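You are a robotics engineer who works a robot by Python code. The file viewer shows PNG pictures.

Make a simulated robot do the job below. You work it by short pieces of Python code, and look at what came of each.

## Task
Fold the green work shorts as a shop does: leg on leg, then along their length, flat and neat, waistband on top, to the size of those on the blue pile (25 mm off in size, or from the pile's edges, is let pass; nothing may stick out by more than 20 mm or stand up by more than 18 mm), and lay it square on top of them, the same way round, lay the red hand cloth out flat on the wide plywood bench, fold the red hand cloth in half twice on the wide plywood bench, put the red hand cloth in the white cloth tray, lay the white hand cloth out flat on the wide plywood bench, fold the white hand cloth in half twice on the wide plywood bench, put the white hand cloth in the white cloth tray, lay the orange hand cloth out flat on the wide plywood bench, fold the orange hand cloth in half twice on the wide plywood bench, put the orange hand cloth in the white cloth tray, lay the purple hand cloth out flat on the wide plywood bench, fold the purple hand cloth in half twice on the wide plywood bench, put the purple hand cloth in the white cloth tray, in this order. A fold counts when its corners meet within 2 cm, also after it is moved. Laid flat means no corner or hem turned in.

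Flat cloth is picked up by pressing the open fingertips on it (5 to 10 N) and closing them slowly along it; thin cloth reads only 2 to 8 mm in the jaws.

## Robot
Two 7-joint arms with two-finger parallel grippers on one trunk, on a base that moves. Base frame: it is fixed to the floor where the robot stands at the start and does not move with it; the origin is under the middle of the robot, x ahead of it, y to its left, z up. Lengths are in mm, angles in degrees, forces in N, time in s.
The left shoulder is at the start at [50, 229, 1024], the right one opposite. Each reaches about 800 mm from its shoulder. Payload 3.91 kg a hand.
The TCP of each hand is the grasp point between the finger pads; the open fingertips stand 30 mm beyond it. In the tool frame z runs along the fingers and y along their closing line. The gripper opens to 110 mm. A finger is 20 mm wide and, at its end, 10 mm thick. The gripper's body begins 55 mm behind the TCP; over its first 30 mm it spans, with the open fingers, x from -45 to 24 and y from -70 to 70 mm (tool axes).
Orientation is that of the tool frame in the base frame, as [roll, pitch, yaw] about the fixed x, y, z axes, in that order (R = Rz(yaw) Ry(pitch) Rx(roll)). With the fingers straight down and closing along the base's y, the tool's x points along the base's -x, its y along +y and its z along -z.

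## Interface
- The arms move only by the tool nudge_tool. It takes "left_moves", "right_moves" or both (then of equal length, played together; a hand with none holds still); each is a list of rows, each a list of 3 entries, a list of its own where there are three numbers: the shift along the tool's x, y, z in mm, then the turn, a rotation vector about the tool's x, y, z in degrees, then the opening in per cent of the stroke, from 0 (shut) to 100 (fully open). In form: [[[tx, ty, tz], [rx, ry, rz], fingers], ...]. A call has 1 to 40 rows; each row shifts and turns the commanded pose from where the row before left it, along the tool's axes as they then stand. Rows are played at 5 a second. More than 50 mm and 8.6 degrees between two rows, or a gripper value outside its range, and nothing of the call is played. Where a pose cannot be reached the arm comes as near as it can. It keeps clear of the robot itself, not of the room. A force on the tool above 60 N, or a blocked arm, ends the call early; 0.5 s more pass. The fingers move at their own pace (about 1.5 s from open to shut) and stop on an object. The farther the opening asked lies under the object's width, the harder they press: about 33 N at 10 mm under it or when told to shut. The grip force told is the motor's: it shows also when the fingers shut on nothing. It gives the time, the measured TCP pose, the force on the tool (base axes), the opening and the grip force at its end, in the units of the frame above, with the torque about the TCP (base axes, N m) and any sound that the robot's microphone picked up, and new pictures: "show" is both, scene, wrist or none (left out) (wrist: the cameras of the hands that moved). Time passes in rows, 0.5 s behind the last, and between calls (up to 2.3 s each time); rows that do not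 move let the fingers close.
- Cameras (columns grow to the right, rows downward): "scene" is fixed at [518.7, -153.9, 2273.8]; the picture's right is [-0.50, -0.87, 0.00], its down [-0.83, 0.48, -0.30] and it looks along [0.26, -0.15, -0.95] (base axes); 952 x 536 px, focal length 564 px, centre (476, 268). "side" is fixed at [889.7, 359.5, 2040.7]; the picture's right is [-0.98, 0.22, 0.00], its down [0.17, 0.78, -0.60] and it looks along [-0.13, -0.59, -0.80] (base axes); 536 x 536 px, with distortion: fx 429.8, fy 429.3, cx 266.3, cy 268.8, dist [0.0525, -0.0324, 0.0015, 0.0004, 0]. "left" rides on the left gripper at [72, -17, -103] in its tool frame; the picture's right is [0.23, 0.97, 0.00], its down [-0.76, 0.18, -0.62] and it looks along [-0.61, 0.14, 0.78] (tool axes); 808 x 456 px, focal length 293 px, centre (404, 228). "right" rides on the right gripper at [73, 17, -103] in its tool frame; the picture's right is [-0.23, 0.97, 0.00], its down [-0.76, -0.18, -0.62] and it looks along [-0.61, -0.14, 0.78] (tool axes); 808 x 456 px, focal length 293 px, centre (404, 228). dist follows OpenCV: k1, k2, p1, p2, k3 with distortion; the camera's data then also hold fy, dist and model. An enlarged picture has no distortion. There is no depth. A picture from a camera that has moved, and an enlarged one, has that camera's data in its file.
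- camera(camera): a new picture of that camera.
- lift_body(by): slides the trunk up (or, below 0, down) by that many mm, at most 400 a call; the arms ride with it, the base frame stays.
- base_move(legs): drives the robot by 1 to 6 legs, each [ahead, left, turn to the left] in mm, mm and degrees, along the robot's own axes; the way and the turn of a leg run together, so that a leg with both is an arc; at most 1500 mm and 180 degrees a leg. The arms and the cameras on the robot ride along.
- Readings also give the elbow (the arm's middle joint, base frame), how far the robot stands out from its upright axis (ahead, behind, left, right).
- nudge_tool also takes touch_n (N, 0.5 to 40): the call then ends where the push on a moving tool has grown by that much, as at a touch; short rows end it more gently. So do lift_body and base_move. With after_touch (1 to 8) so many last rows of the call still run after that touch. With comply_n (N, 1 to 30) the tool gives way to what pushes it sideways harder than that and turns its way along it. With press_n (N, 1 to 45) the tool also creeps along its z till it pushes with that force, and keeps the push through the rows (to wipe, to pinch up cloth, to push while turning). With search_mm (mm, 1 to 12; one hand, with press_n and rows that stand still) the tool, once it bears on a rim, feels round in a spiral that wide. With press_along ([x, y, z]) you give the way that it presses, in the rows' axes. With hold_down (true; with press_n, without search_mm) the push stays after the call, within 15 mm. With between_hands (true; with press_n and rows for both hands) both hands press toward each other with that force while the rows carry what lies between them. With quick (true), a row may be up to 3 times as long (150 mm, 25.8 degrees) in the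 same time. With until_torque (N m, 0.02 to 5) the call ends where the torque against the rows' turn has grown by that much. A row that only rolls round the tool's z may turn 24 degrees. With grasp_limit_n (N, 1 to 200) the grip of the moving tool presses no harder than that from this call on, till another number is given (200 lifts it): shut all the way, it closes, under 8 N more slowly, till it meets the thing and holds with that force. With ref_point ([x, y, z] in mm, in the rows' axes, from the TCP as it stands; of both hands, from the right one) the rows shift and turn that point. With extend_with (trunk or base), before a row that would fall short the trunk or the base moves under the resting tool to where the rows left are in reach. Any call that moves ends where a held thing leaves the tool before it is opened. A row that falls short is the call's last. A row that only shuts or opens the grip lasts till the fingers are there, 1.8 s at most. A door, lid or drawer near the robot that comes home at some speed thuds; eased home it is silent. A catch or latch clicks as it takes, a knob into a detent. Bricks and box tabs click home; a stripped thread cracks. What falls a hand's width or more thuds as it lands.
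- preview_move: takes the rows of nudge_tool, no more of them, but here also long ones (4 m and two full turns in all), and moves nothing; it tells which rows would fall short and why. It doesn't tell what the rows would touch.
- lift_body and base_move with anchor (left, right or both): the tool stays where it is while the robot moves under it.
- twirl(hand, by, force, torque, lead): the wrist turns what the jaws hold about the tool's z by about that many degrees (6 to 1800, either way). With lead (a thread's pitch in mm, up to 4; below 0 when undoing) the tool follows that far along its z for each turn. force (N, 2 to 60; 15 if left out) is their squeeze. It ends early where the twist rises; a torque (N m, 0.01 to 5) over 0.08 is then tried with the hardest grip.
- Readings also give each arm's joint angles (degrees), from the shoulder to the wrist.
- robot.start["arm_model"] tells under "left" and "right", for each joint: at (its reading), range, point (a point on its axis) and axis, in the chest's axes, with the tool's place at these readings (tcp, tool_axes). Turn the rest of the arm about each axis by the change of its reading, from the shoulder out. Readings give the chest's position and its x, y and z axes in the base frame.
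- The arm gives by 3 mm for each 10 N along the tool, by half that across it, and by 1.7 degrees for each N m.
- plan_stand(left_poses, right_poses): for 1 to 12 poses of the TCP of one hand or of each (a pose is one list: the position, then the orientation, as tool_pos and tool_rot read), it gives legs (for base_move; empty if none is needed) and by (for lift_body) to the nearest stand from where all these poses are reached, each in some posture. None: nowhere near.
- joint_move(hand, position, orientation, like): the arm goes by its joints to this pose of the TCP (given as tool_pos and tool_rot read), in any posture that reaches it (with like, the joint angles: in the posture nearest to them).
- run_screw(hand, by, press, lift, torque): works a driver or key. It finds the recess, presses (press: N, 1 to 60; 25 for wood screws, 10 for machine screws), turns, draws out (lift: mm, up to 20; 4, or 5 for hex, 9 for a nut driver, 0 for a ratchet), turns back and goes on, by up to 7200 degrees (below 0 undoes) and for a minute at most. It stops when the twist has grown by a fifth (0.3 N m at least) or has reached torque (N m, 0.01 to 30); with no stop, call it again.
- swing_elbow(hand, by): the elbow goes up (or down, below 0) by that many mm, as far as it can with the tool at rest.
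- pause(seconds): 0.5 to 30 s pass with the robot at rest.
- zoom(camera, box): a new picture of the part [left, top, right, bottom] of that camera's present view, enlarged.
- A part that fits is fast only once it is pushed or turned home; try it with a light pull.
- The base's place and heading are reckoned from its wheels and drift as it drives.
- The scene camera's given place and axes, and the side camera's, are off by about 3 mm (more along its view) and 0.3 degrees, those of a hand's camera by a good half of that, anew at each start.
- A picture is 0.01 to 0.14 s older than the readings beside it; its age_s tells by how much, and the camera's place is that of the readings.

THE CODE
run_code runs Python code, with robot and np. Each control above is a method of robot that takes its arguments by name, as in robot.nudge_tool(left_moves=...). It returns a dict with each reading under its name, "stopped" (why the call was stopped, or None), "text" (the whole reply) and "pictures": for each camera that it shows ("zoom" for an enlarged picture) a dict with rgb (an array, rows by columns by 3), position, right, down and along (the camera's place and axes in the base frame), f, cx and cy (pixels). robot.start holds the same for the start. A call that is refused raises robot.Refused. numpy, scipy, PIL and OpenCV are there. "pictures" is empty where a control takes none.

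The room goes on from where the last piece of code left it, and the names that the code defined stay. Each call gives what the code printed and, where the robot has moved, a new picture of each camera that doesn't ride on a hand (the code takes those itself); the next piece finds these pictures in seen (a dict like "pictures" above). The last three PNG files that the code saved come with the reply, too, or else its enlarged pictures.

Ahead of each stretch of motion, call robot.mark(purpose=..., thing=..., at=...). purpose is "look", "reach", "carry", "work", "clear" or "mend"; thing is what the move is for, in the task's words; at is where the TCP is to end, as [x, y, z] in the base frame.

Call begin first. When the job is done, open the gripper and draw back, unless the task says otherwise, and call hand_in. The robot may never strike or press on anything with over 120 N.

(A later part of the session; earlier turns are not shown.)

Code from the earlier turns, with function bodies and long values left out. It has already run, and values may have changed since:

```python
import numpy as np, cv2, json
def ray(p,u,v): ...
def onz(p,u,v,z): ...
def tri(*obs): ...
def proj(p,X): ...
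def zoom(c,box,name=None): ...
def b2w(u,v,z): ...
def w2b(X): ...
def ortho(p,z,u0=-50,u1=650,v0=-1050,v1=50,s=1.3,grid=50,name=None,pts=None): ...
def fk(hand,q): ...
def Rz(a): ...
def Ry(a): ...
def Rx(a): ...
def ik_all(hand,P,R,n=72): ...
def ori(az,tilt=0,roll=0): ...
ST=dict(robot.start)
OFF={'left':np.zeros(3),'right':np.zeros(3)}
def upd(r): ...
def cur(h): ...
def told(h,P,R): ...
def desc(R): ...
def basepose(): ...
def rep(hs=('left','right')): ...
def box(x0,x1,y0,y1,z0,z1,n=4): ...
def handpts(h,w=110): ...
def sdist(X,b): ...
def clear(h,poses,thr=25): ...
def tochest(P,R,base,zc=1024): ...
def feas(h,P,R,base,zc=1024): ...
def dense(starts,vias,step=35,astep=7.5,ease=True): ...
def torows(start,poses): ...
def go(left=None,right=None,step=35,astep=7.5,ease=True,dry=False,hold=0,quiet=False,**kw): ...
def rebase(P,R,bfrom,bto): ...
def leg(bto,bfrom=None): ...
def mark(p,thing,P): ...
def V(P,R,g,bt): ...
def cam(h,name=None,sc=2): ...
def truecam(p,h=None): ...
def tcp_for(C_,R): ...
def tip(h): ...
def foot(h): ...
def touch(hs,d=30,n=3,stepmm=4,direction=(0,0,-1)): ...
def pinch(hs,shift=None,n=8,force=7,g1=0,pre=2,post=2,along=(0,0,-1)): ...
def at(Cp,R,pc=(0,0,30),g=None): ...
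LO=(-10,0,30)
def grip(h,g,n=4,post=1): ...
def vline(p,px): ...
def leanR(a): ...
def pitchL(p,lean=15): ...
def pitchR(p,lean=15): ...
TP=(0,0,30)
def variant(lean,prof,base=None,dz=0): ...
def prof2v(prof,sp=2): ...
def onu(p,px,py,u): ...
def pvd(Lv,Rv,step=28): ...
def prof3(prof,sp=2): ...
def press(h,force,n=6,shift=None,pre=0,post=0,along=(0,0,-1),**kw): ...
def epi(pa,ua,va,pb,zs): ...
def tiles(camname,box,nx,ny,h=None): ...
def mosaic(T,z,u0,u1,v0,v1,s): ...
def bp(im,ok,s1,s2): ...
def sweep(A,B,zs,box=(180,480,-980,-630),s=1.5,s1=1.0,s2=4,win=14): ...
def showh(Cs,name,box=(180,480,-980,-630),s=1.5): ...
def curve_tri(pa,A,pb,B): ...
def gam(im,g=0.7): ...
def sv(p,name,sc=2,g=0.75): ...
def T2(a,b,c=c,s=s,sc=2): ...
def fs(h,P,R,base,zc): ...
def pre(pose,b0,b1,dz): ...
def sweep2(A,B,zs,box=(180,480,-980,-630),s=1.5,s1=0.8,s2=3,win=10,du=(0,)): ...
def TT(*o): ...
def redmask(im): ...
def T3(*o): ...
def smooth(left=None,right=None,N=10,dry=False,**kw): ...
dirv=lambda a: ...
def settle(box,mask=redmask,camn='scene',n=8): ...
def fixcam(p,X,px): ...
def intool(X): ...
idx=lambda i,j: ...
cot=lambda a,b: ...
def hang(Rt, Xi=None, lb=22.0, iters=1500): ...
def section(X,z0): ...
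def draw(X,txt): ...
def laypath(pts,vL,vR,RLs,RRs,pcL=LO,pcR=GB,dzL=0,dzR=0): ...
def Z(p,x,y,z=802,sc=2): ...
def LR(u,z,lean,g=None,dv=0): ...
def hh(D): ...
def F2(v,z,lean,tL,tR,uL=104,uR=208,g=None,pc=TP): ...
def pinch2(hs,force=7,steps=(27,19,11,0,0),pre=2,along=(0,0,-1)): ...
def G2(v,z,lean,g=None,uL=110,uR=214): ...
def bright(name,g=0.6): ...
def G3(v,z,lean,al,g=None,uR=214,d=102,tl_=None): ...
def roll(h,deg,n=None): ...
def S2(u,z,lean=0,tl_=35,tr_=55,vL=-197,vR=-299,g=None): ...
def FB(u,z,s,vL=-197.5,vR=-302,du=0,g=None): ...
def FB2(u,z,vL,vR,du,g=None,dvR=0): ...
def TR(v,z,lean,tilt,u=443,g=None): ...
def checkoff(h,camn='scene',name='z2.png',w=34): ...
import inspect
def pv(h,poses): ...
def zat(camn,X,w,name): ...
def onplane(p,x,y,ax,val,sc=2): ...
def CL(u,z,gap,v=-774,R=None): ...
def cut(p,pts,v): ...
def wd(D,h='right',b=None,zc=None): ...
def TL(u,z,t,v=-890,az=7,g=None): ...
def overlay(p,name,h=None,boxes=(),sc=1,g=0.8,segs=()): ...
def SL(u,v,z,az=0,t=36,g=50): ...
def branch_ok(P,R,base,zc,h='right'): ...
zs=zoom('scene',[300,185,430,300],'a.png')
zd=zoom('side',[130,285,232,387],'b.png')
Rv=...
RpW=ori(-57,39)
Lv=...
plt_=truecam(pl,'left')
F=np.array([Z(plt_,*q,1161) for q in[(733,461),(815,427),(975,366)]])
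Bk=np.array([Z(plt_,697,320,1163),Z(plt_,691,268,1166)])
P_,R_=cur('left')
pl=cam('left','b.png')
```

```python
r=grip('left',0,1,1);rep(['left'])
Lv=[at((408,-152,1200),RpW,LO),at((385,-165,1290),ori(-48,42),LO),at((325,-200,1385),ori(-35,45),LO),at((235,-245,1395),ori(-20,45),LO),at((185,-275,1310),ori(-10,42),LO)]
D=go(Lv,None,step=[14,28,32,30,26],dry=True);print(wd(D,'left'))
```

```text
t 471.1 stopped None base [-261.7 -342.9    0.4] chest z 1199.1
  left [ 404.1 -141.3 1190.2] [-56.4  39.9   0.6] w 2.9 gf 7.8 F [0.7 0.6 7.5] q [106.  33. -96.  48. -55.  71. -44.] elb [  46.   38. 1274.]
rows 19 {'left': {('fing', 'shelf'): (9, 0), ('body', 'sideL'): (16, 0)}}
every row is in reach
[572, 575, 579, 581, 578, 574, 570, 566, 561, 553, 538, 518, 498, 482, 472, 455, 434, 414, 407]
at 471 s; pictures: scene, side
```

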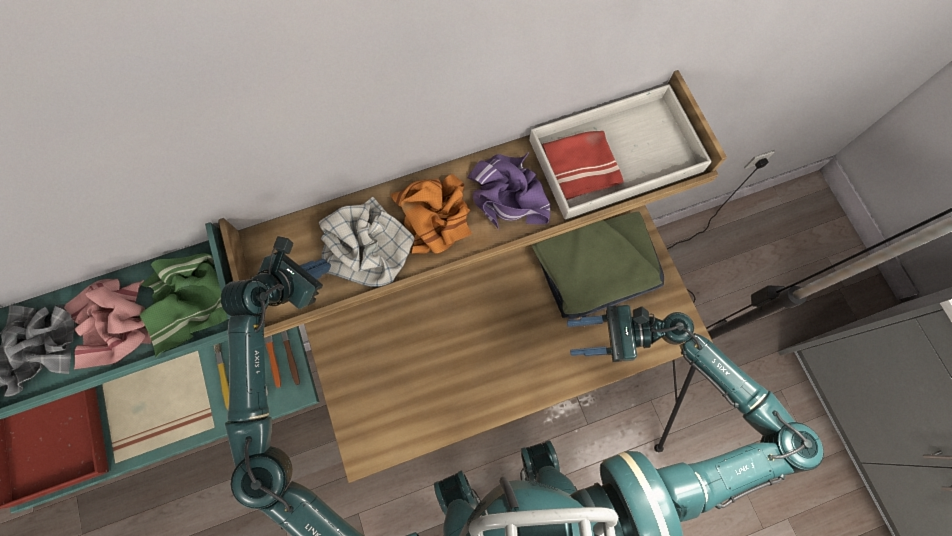

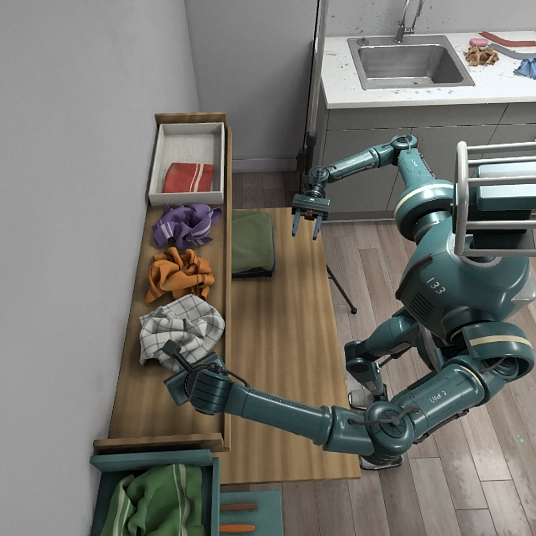

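```python
r=upd(robot.nudge_tool(left_moves=[[[0,0,0],[0,0,0],0]],grasp_limit_n=33));rep(['left'])
if ST['left_grasp_force']<25:
    r=upd(robot.nudge_tool(left_moves=[[[0,0,0],[0,0,0],7],[[0,0,0],[0,0,0],0],[[0,0,0],[0,0,0],0]],grasp_limit_n=200));rep(['left'])
```

```text
t 471.4 stopped None base [-261.7 -342.9    0.4] chest z 1199.1
  left [ 404.1 -141.3 1190.2] [-56.4  39.9   0.6] w 2.9 gf 7.2 F [0.9 0.5 7.3] q [106.  33. -96.  48. -55.  71. -44.] elb [  46.   38. 1274.]
t 473.6 stopped None base [-261.7 -342.9    0.4] chest z 1199.2
  left [ 404.1 -141.4 1190.8] [-56.4  39.9   0.6] w 2.1 gf 25.1 F [-0.6  0.3 -1.3] q [107.  33. -96.  48. -55.  71. -44.] elb [  46.   38. 1274.]
at 474 s; pictures: scene, side
```

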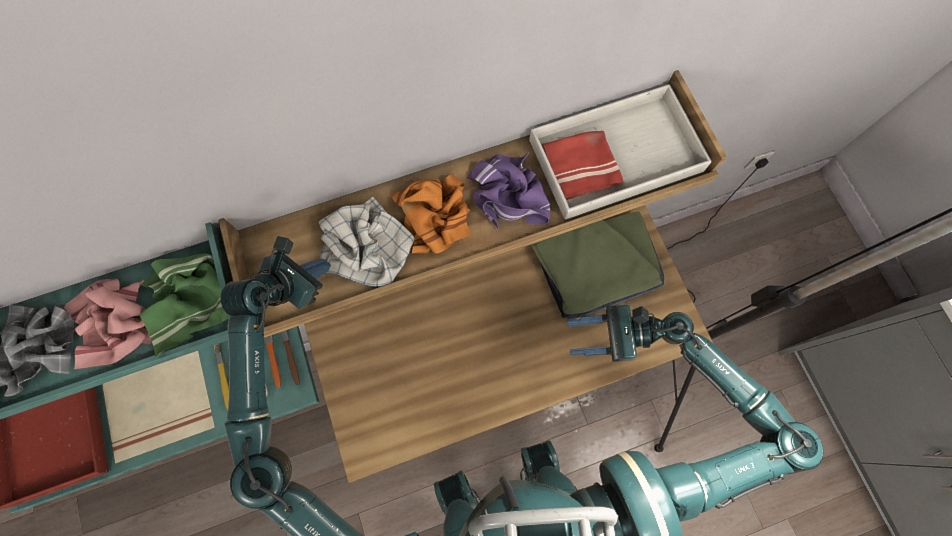

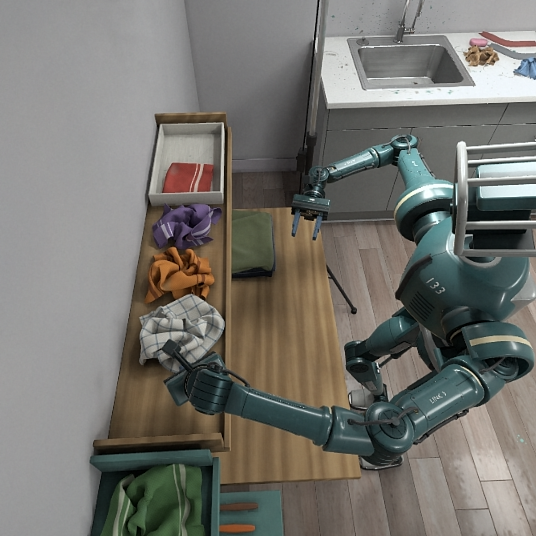

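```python
mark('carry','white hand cloth',Lv[-1][0])
r=go(Lv,None,step=[14,28,32,30,24])
def whitemask(a): 
    a=a.astype(int);return (a.min(2)>150)&(a[...,0]-a[...,2]<28)
z2=zat('scene',(185,-275,1100),110,'a.png');z1=zat('side',(185,-275,1100),75,'b.png');pr=cam('right','c.png')
```

```text
{"left joints allow a turn about the tool's z of": [230.0, -120.0]}
t 478.1 stopped None base [-261.7 -342.9    0.4] chest z 1199.5
  left [ 175.3 -273.2 1334.9] [-9.8 41.   0.5] w 2.1 gf 24.6 F [-0.9 -0.6 -2.1] q [ 151.   33. -108.  106.  -72.   74.   60.] elb [ -78.   38. 1434.]
at 479 s; pictures: scene, side, a.png, b.png, c.png
```

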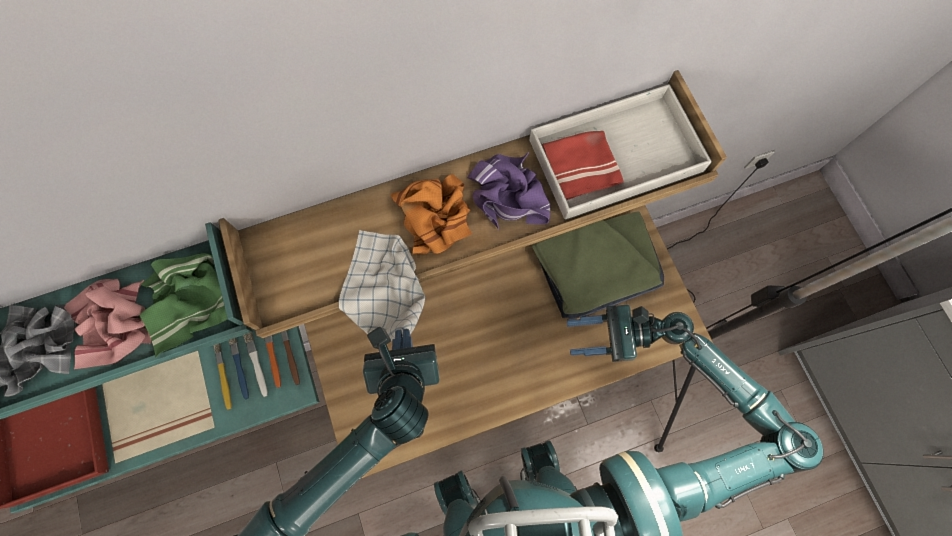

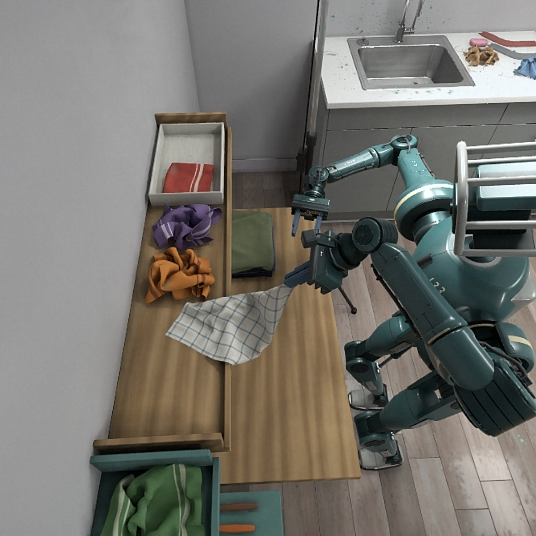

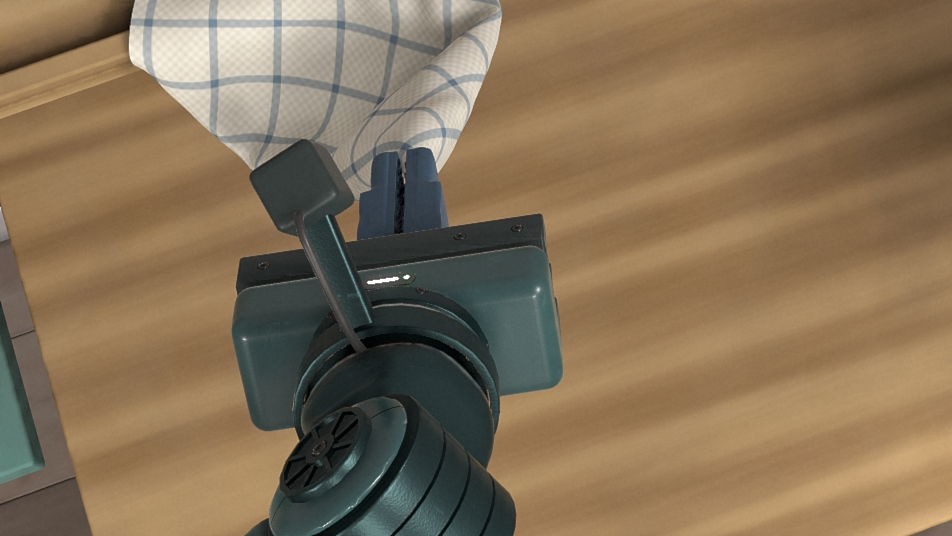

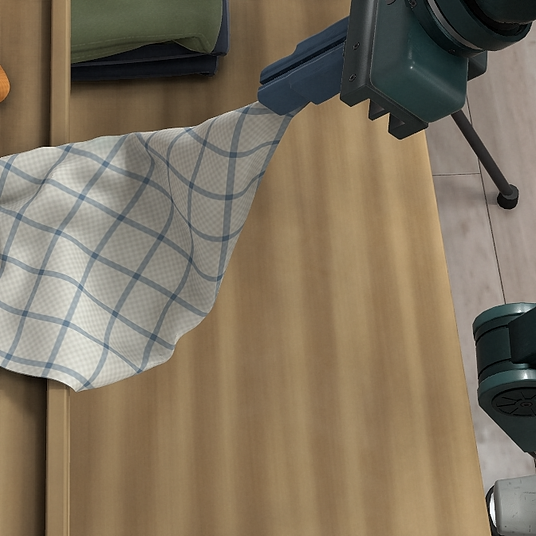

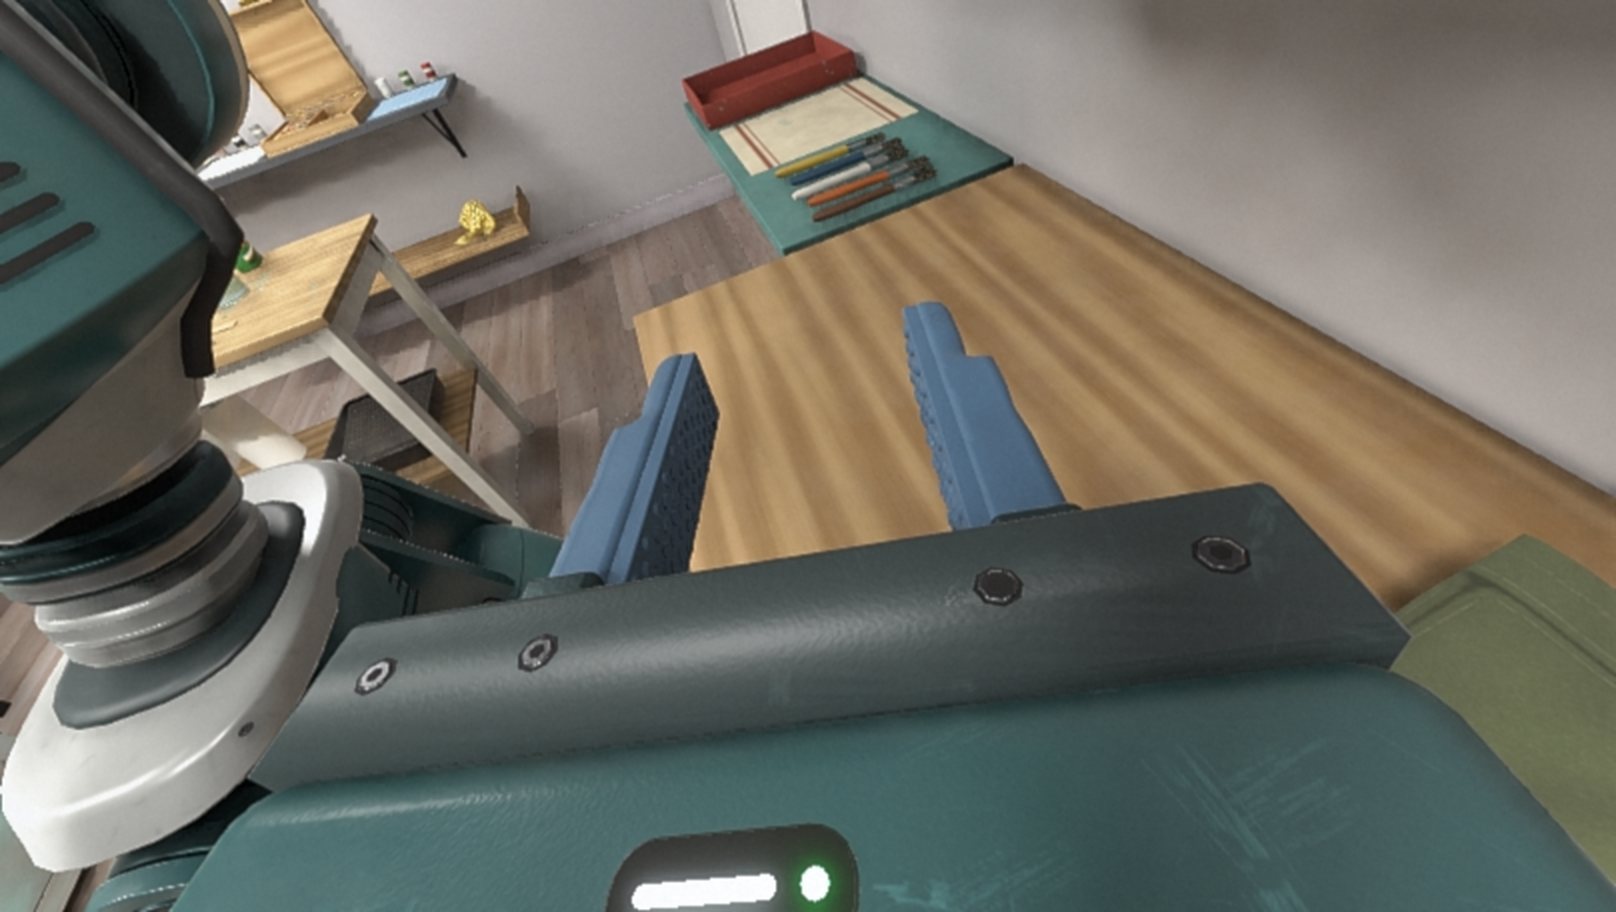

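```python
Lv=[at((115,-295,1310),ori(-12,30),LO)]
D=go(Lv,None,step=14,dry=True);print(wd(D,'left'))
mark('carry','white hand cloth',Lv[-1][0])
r=go(Lv,None,step=14)
z2=zat('scene',(115,-295,1100),110,'a.png');z1=zat('side',(115,-295,1100),75,'b.png');pr=cam('right','c.png')
```

```text
rows 7 {'left': {}}
every row is in reach
[409, 410, 410, 411, 412, 414, 414]
{"left joints allow a turn about the tool's z of": [240.0, -120.0]}
t 480.8 stopped None base [-261.7 -342.9    0.4] chest z 1199.6
  left [ 108.6 -294.  1340.5] [-11.7  30.4  -0. ] w 2.1 gf 24.8 F [-0.5  0.1 -1.8] q [ 152.   31. -100.  105.  -60.   84.   61.] elb [ -81.   26. 1442.]
at 483 s; pictures: scene, side, a.png, b.png, c.png
```

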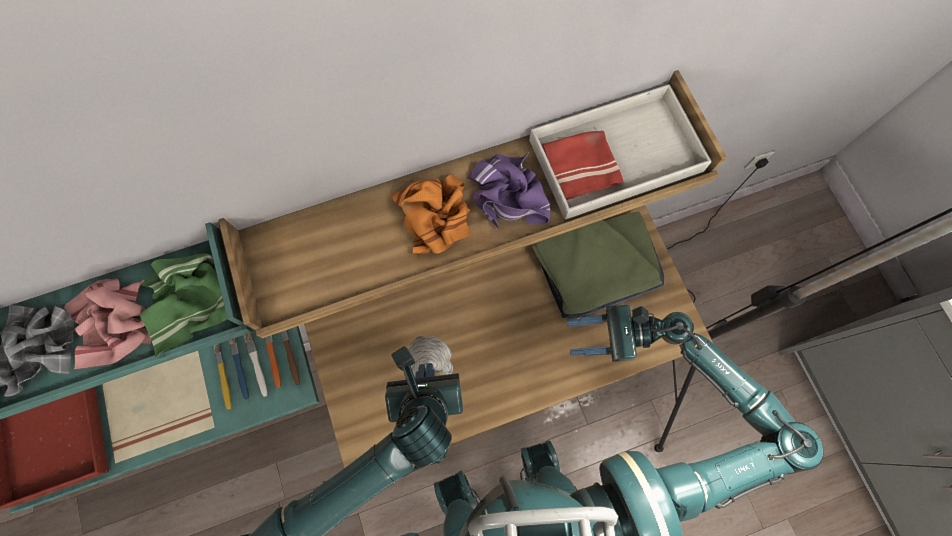

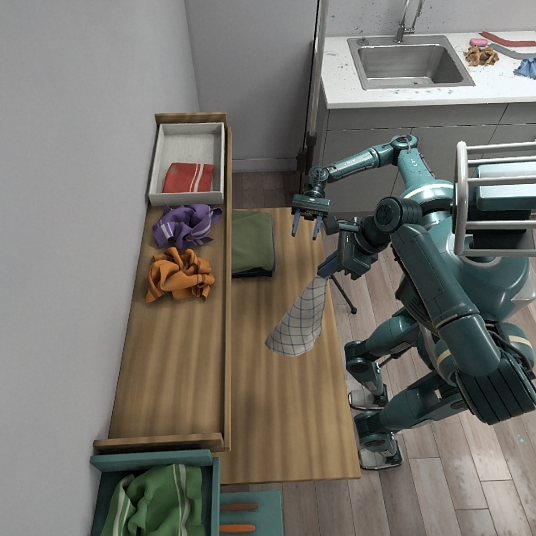

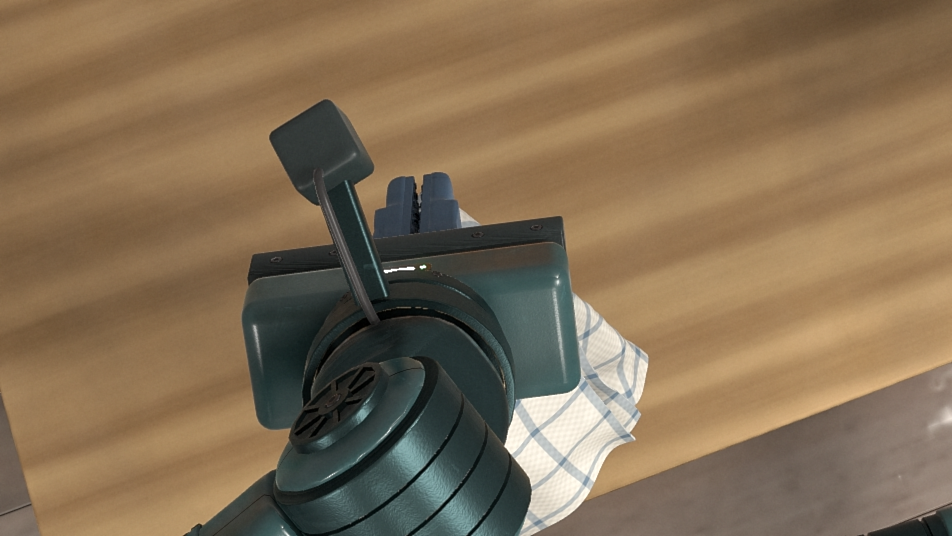

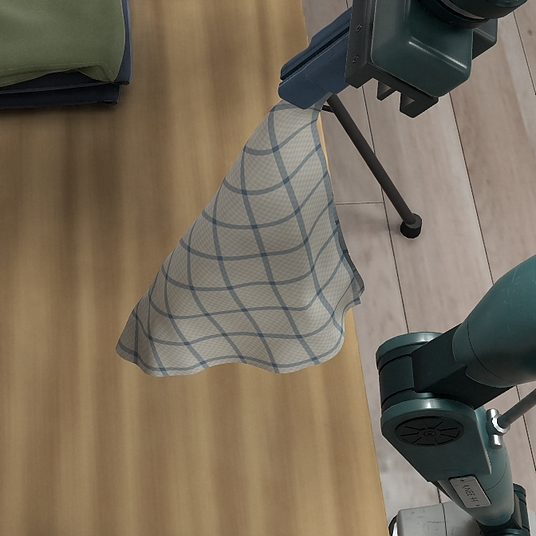

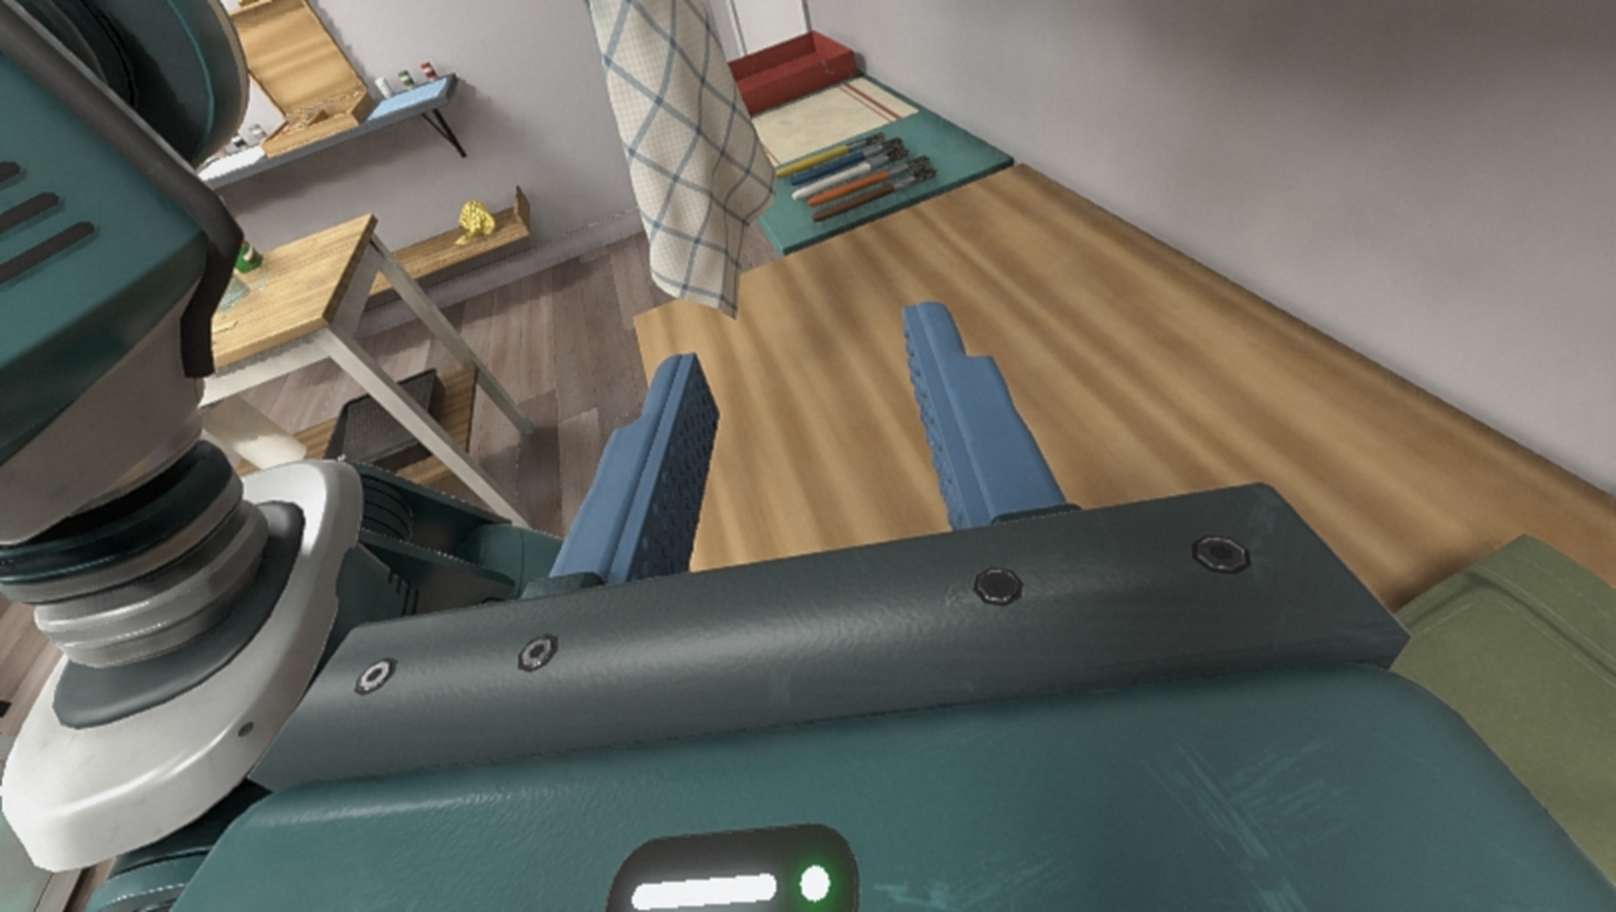

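```python
def still(camn,n=25,thr=40):
    prev=None;out=[]
    for i in range(n):
        r_=robot.camera(camera=camn);a=cv2.GaussianBlur(r_['pictures'][camn]['rgb'].astype(np.float32).mean(2),(5,5),0)
        if prev is not None:
            d=int((np.abs(a-prev)>22).sum());out.append(d)
            if len(out)>1 and max(out[-2:])<thr: break
        prev=a
    print('moving px',out)
still('right',n=20,thr=60)
z2=zat('scene',(115,-295,1100),80,'a.png');z1=zat('side',(115,-295,1100),62,'b.png');zr=zoom('right',[200,0,500,200],'c.png')
```

```text
moving px [6004, 7396, 7185, 2295, 5448, 1547, 1403, 7623, 109444, 4315, 5854, 2212, 2133, 1830, 951, 2509, 2659, 576, 15128]
at 491 s; pictures: a.png, b.png, c.png
```

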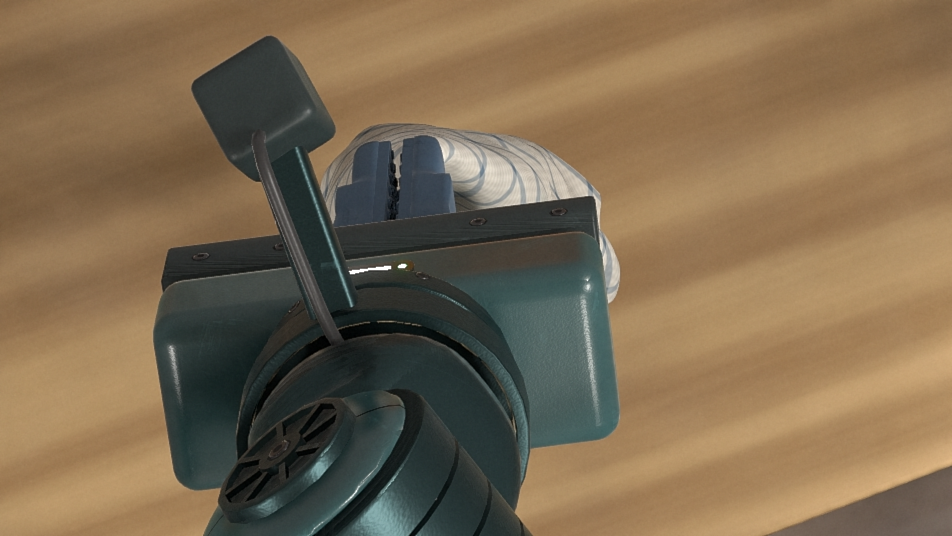

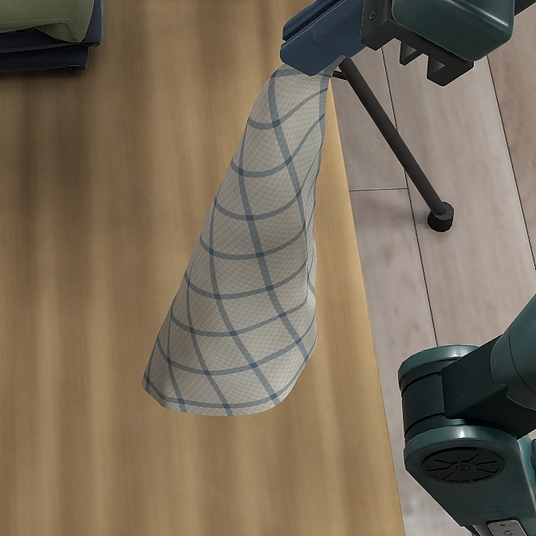

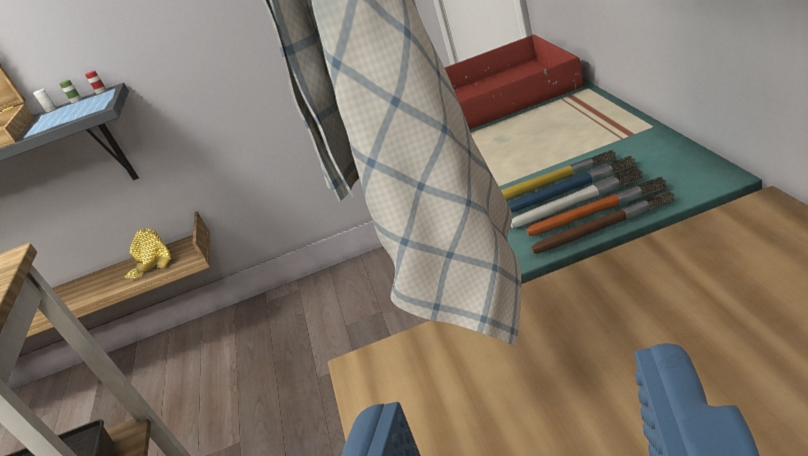

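```python
for i in range(6):
    zr=zoom('right',[270,30,400,165]);a=zr['rgb'].astype(int);print(zr['rgb'].shape,end=' ')
zr=zoom('right',[280,20,400,110],'a.png');pl=cam('left','b.png');zr2=zoom('right',[280,20,400,110],'c.png')
```

```text
(456, 808, 3) (456, 808, 3) (456, 808, 3) (456, 808, 3) (456, 808, 3) (456, 808, 3)
at 491 s; pictures: a.png, b.png, c.png
```

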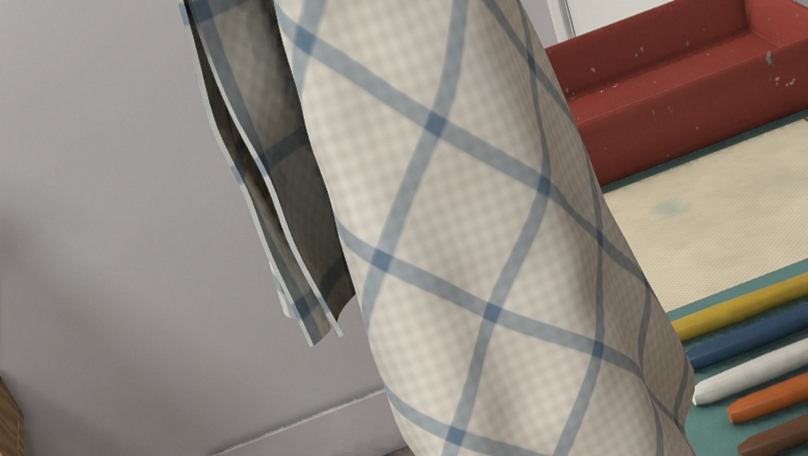

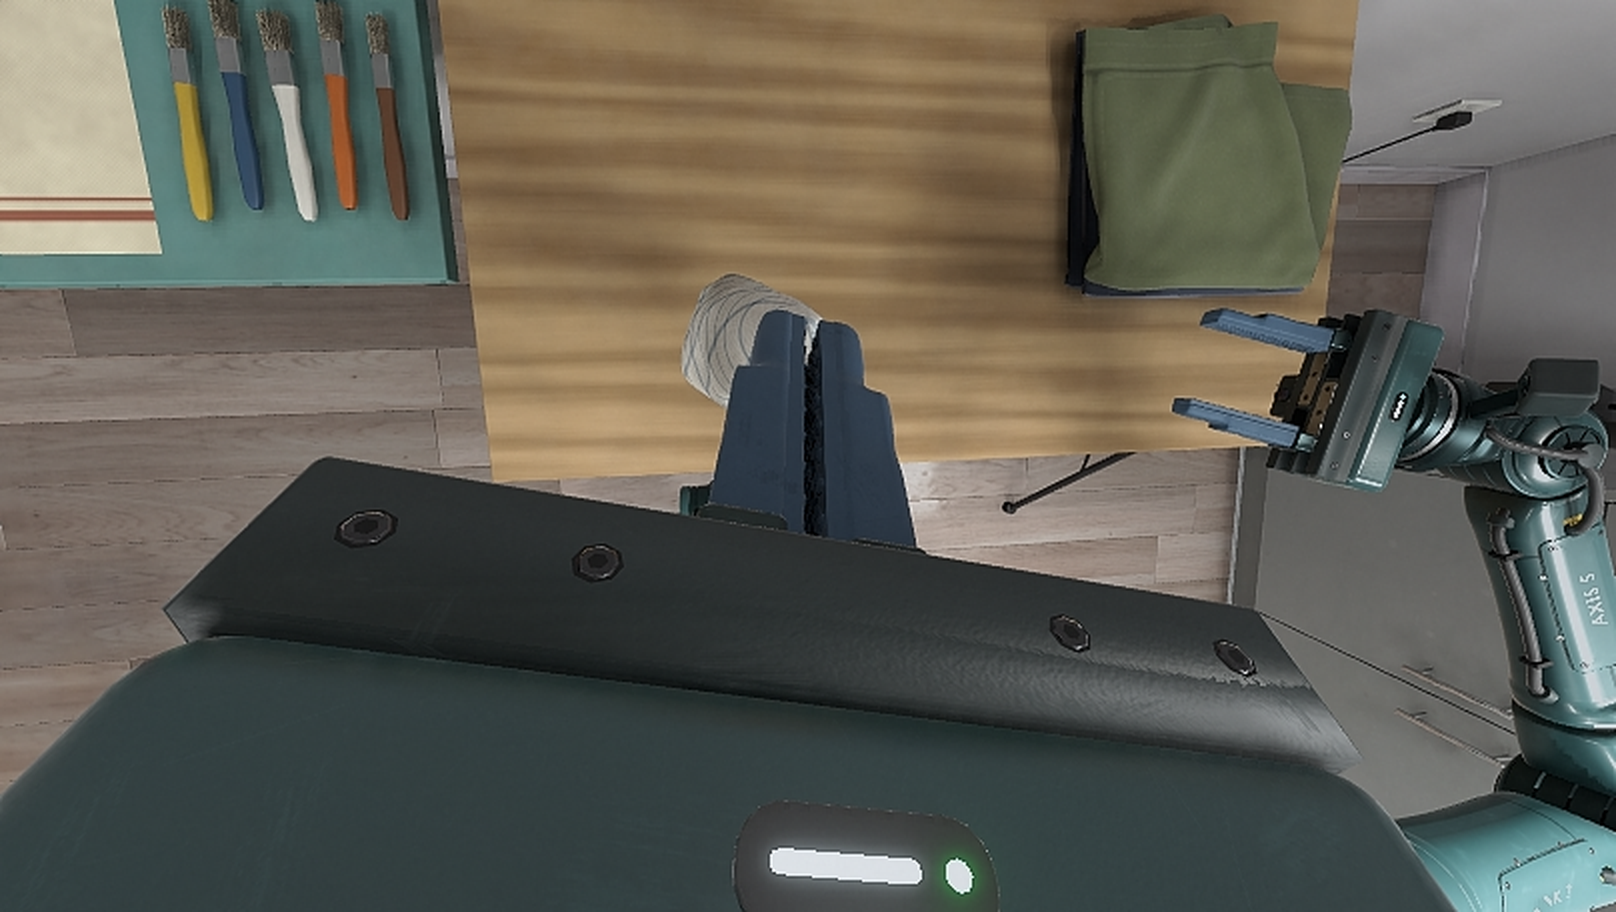

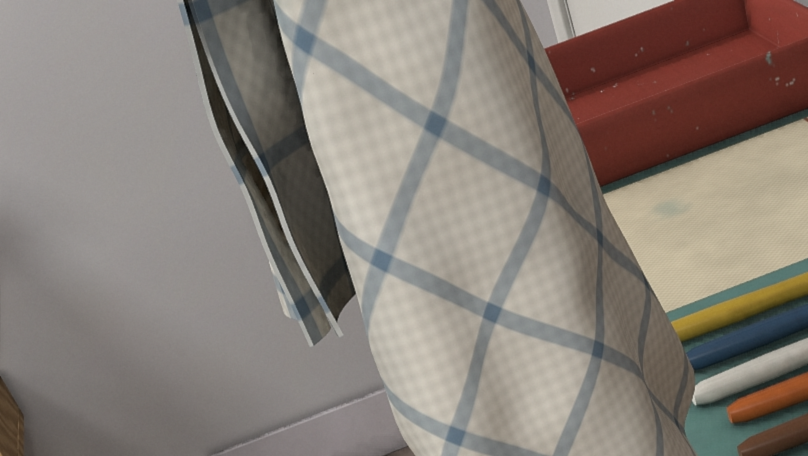

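```python
zt=truecam(zr,'right');o=w2b(np.array(zt['position']));print('cam',o.round(0))
P_,R_=cur('left');A=P_+R_@LO;print('A',A.round(0))
for nm,q in dict(B=(342,336),D=(312,347),B1=(322,298),B2=(262,168),B3=(200,10)).items():
    print(nm,[(X,int(np.linalg.norm(X-A))) for X in [onplane(zt,*q,1,v,1) for v in(-340,-310,-280,-250)]])
zc=zoom('right',[200,0,500,200]);zct=truecam(zc,'right')
print('C',[(X,int(np.linalg.norm(X-A))) for X in [onplane(zct,515,345,1,v,1) for v in(-360,-330,-300,-270)]])
z1=zat('side',(100,-295,1080),36,'a.png')
print('grid spacing on shelf',np.linalg.norm(Z(zs,370,430,1162,1)-Z(zs,300,425,1162,1)),np.linalg.norm(Z(zs,432,440,1162,1)-Z(zs,370,430,1162,1)),np.linalg.norm(Z(zs,228,421,1162,1)-Z(zs,300,428,1162,1)))
```

```text
cam [ 100. -699. 1186.]
A [ 115. -295. 1310.]
B [(array([  90.2, -340. , 1065. ]), 249), (array([  89.3, -310. , 1054.8]), 256), (array([  88.5, -280. , 1044.7]), 266), (array([  87.6, -250. , 1034.6]), 280)]
D [(array([  83.1, -340. , 1065. ]), 250), (array([  81.6, -310. , 1054.9]), 257), (array([  80.2, -280. , 1044.8]), 267), (array([  78.7, -250. , 1034.7]), 280)]
B1 [(array([  89.4, -340. , 1073.6]), 241), (array([  88.4, -310. , 1064.2]), 247), (array([  87.5, -280. , 1054.9]), 256), (array([  86.6, -250. , 1045.5]), 269)]
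B2 [(array([  88.3, -340. , 1100.4]), 215), (array([  87.3, -310. , 1093.3]), 218), (array([  86.3, -280. , 1086.1]), 225), (array([  85.3, -250. , 1079. ]), 236)]
B3 [(array([  89.2, -340. , 1128.3]), 188), (array([  88.2, -310. , 1123.5]), 188), (array([  87.3, -280. , 1118.7]), 193), (array([  86.4, -250. , 1113.9]), 202)]
C [(array([ 145.1, -360. ,  964.8]), 352), (array([ 149. , -330. ,  945.3]), 367), (array([ 153. , -300. ,  925.7]), 385), (array([ 156.9, -270. ,  906.1]), 406)]
grid spacing on shelf 31.060103026229633 28.032124428947597 32.246085033690534
at 491 s; pictures: a.png
```

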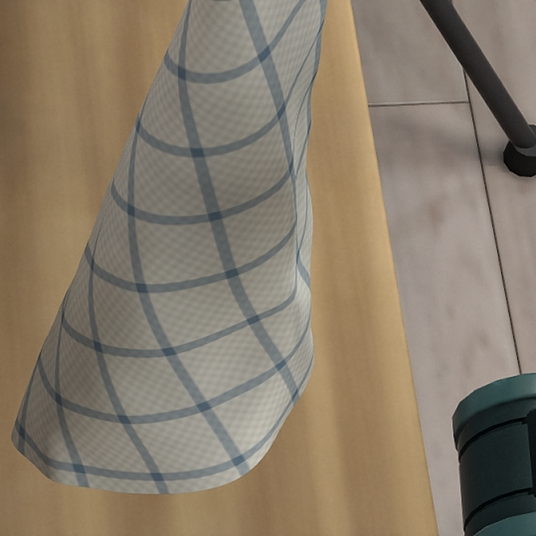

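```python
Rv=[at((74,-385,1064),ori(81,88),TP,14)]
D=go(None,Rv,step=30,dry=True)
mark('reach','white hand cloth',at((89,-280,1066),ori(81,88))[0])
r=go(None,Rv,step=30)
pr=cam('right','a.png');zr2=zoom('right',[330,70,490,160],'b.png')
```

```text
rows 9 {'right': {}}
right hand would fall short: row 9 (row 9: joint 1, 7 at its end (1 is at the shoulder); short by 5.0 mm and 0.0 degrees; another posture of the arm reaches the last pose; with extend_with the robot looks for a place from which the rows are in reach)
{'right hand out of reach, approached as far as the arm can': 'row 9 (row 9: joint 1, 7 at its end (1 is at the shoulder); short by 5.0 mm and 0.0 degrees)', "right joints allow a turn about the tool's z of": [350.0, 0.0]}
t 493.6 stopped None base [-261.7 -342.9    0.4] chest z 1199.2
  right [  70.  -420.1 1066.4] [80.9 87.7  0.1] w 16.6 gf 0.0 F [-0.3  0.1  0.4] q [ -66.  124.   32.  132.   64.   34. -173.] elb [ -36. -823. 1257.]
at 494 s; pictures: scene, side, a.png, b.png
```

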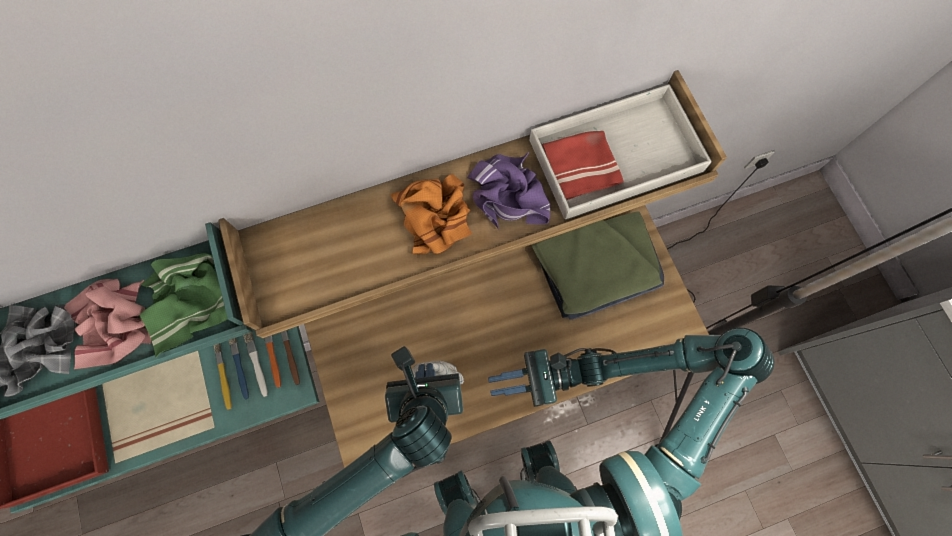

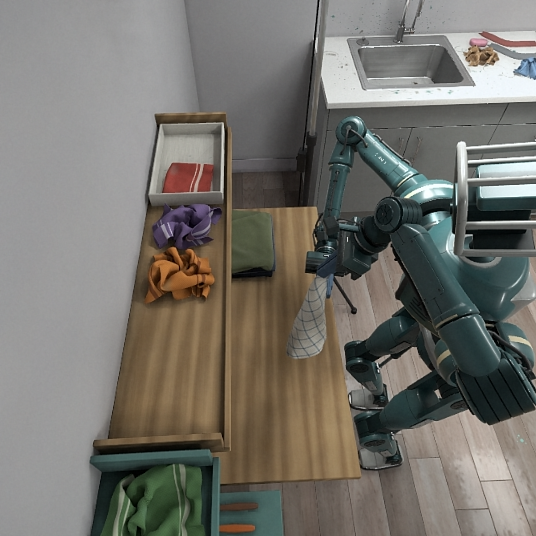

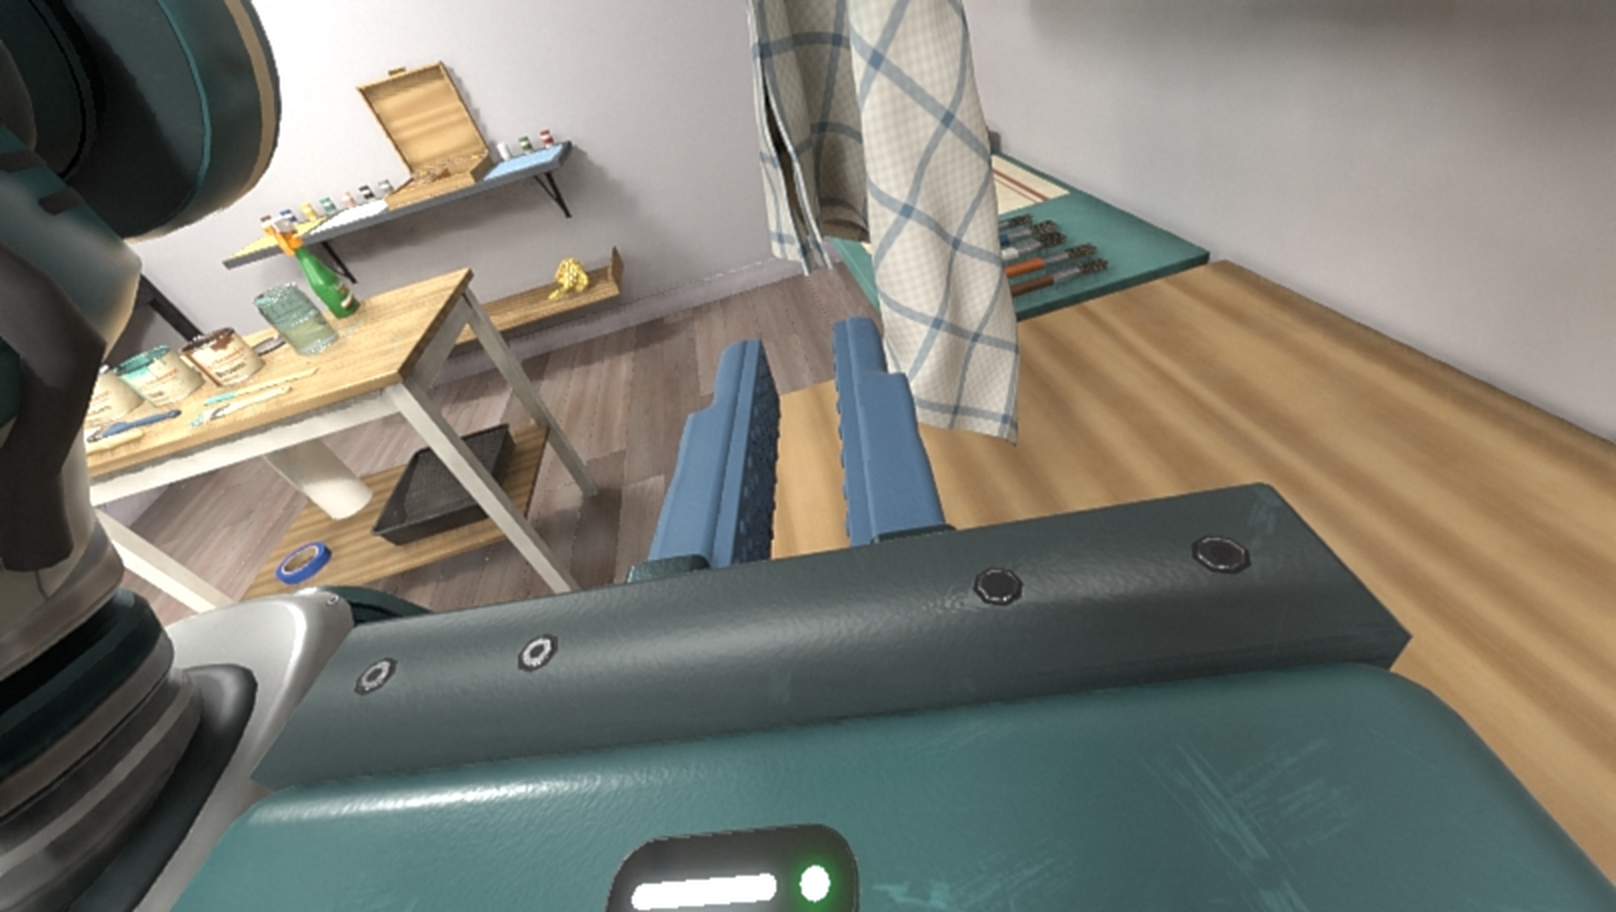

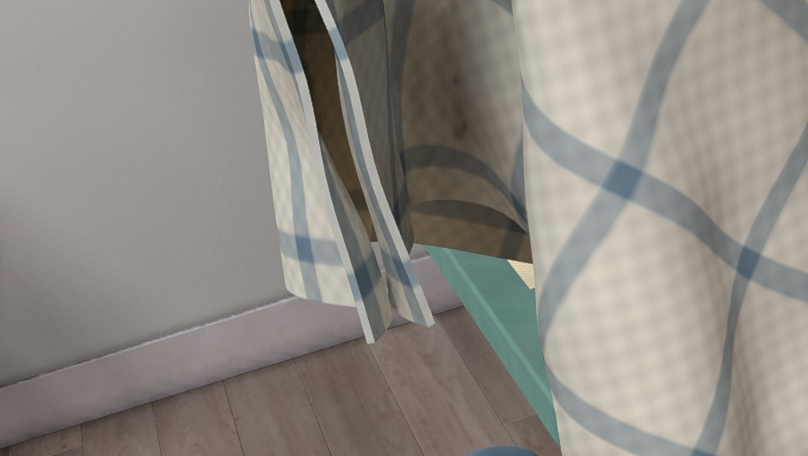

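```python
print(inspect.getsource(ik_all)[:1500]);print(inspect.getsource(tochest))
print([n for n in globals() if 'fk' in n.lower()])
zt2=truecam(zr2,'right');zt=truecam(zr,'right')
print('B',T3((zt,342,336,1),(zt2,431,325,1)),'D',T3((zt,312,347,1),(zt2,371,343,1)))
print('B1',T3((zt,318,293,1),(zt2,408,270,1)),'D1',T3((zt,291,305,1),(zt2,355,290,1)))
print('B2',T3((zt,258,163,1),(zt2,336,45,1)),'D2',T3((zt,235,175,1),(zt2,296,65,1)))
```

```text
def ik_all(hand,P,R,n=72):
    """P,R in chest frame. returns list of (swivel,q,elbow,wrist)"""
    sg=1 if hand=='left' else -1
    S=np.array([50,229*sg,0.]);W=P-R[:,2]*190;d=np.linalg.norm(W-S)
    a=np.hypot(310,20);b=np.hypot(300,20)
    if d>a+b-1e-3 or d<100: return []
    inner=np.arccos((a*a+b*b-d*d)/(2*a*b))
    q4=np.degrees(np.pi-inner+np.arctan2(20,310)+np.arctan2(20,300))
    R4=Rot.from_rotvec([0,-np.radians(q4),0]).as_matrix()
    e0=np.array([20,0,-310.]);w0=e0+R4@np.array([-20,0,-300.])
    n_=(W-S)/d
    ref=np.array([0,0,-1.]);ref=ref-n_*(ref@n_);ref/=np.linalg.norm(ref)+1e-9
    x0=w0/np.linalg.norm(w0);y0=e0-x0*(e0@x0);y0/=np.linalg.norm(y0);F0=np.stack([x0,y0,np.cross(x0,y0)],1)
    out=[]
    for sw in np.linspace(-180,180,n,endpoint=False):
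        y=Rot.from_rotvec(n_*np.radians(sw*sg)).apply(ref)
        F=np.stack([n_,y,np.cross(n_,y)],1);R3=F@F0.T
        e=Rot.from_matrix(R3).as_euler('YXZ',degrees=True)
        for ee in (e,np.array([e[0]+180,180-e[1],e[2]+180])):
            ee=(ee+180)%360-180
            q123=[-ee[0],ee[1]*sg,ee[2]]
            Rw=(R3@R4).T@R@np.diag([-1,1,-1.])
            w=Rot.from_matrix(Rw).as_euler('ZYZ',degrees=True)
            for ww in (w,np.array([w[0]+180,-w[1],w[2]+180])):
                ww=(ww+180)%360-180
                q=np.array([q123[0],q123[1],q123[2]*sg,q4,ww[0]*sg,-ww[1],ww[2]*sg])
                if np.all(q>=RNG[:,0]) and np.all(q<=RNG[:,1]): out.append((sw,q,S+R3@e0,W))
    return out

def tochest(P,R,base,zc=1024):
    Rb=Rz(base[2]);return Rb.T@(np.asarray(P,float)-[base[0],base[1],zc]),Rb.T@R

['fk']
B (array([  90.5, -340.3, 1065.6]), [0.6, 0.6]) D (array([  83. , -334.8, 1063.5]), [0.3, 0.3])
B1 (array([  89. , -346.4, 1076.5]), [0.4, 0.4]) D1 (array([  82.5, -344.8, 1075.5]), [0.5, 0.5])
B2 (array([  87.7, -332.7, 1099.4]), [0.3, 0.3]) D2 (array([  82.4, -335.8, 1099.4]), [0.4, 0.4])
at 494 s; pictures: none, as the robot has not moved
```

```python
b=basepose();zc=ST['chest position'][2]
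P_,R_,_=at((76,-400,1076),ori(84,88));Pc,Rc_=tochest(P_,R_,b,zc)
for sw,q,e,W in ik_all('right',Pc,Rc_,18): print(sw,q.round(),(Rz(b[2])@e+[b[0],b[1],zc]).round())
```

```text
-20.0 [   8.  -17.   20.  131.   83. -113.  133.] [-151. -489.  906.]
-20.0 [  8. -17.  20. 131. -97. 113. -47.] [-151. -489.  906.]
0.0 [  3.   1.  11. 131.  91. -94. 134.] [-174. -578.  891.]
0.0 [  3.   1.  11. 131. -89.  94. -46.] [-174. -578.  891.]
20.0 [  1.  18.   2. 131.  99. -76. 132.] [-184. -670.  906.]
20.0 [  1.  18.   2. 131. -81.  76. -48.] [-184. -670.  906.]
40.0 [  2.  36.  -8. 131. 109. -58. 127.] [-180. -752.  948.]
40.0 [  2.  36.  -8. 131. -71.  58. -53.] [-180. -752.  948.]
60.0 [  8.  54. -21. 131. 124. -42. 116.] [-163. -816. 1014.]
60.0 [  8.  54. -21. 131. -56.  42. -64.] [-163. -816. 1014.]
80.0 [ 29.  68. -49. 131. 151. -29.  93.] [-134. -854. 1094.]
80.0 [ 29.  68. -49. 131. -29.  29. -87.] [-134. -854. 1094.]
100.0 [  84.   72. -109.  131.   15.   27. -127.] [ -97. -860. 1180.]
120.0 [ -62.  120.   30.  131. -132.  -37.   23.] [ -58. -835. 1261.]
120.0 [ -62.  120.   30.  131.   48.   37. -157.] [ -58. -835. 1261.]
140.0 [ -51.  136.   12.  131. -114.  -52.    9.] [ -19. -781. 1326.]
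140.0 [ -51.  136.   12.  131.   66.   52. -171.] [ -19. -781. 1326.]
at 494 s; pictures: none, as the robot has not moved
```

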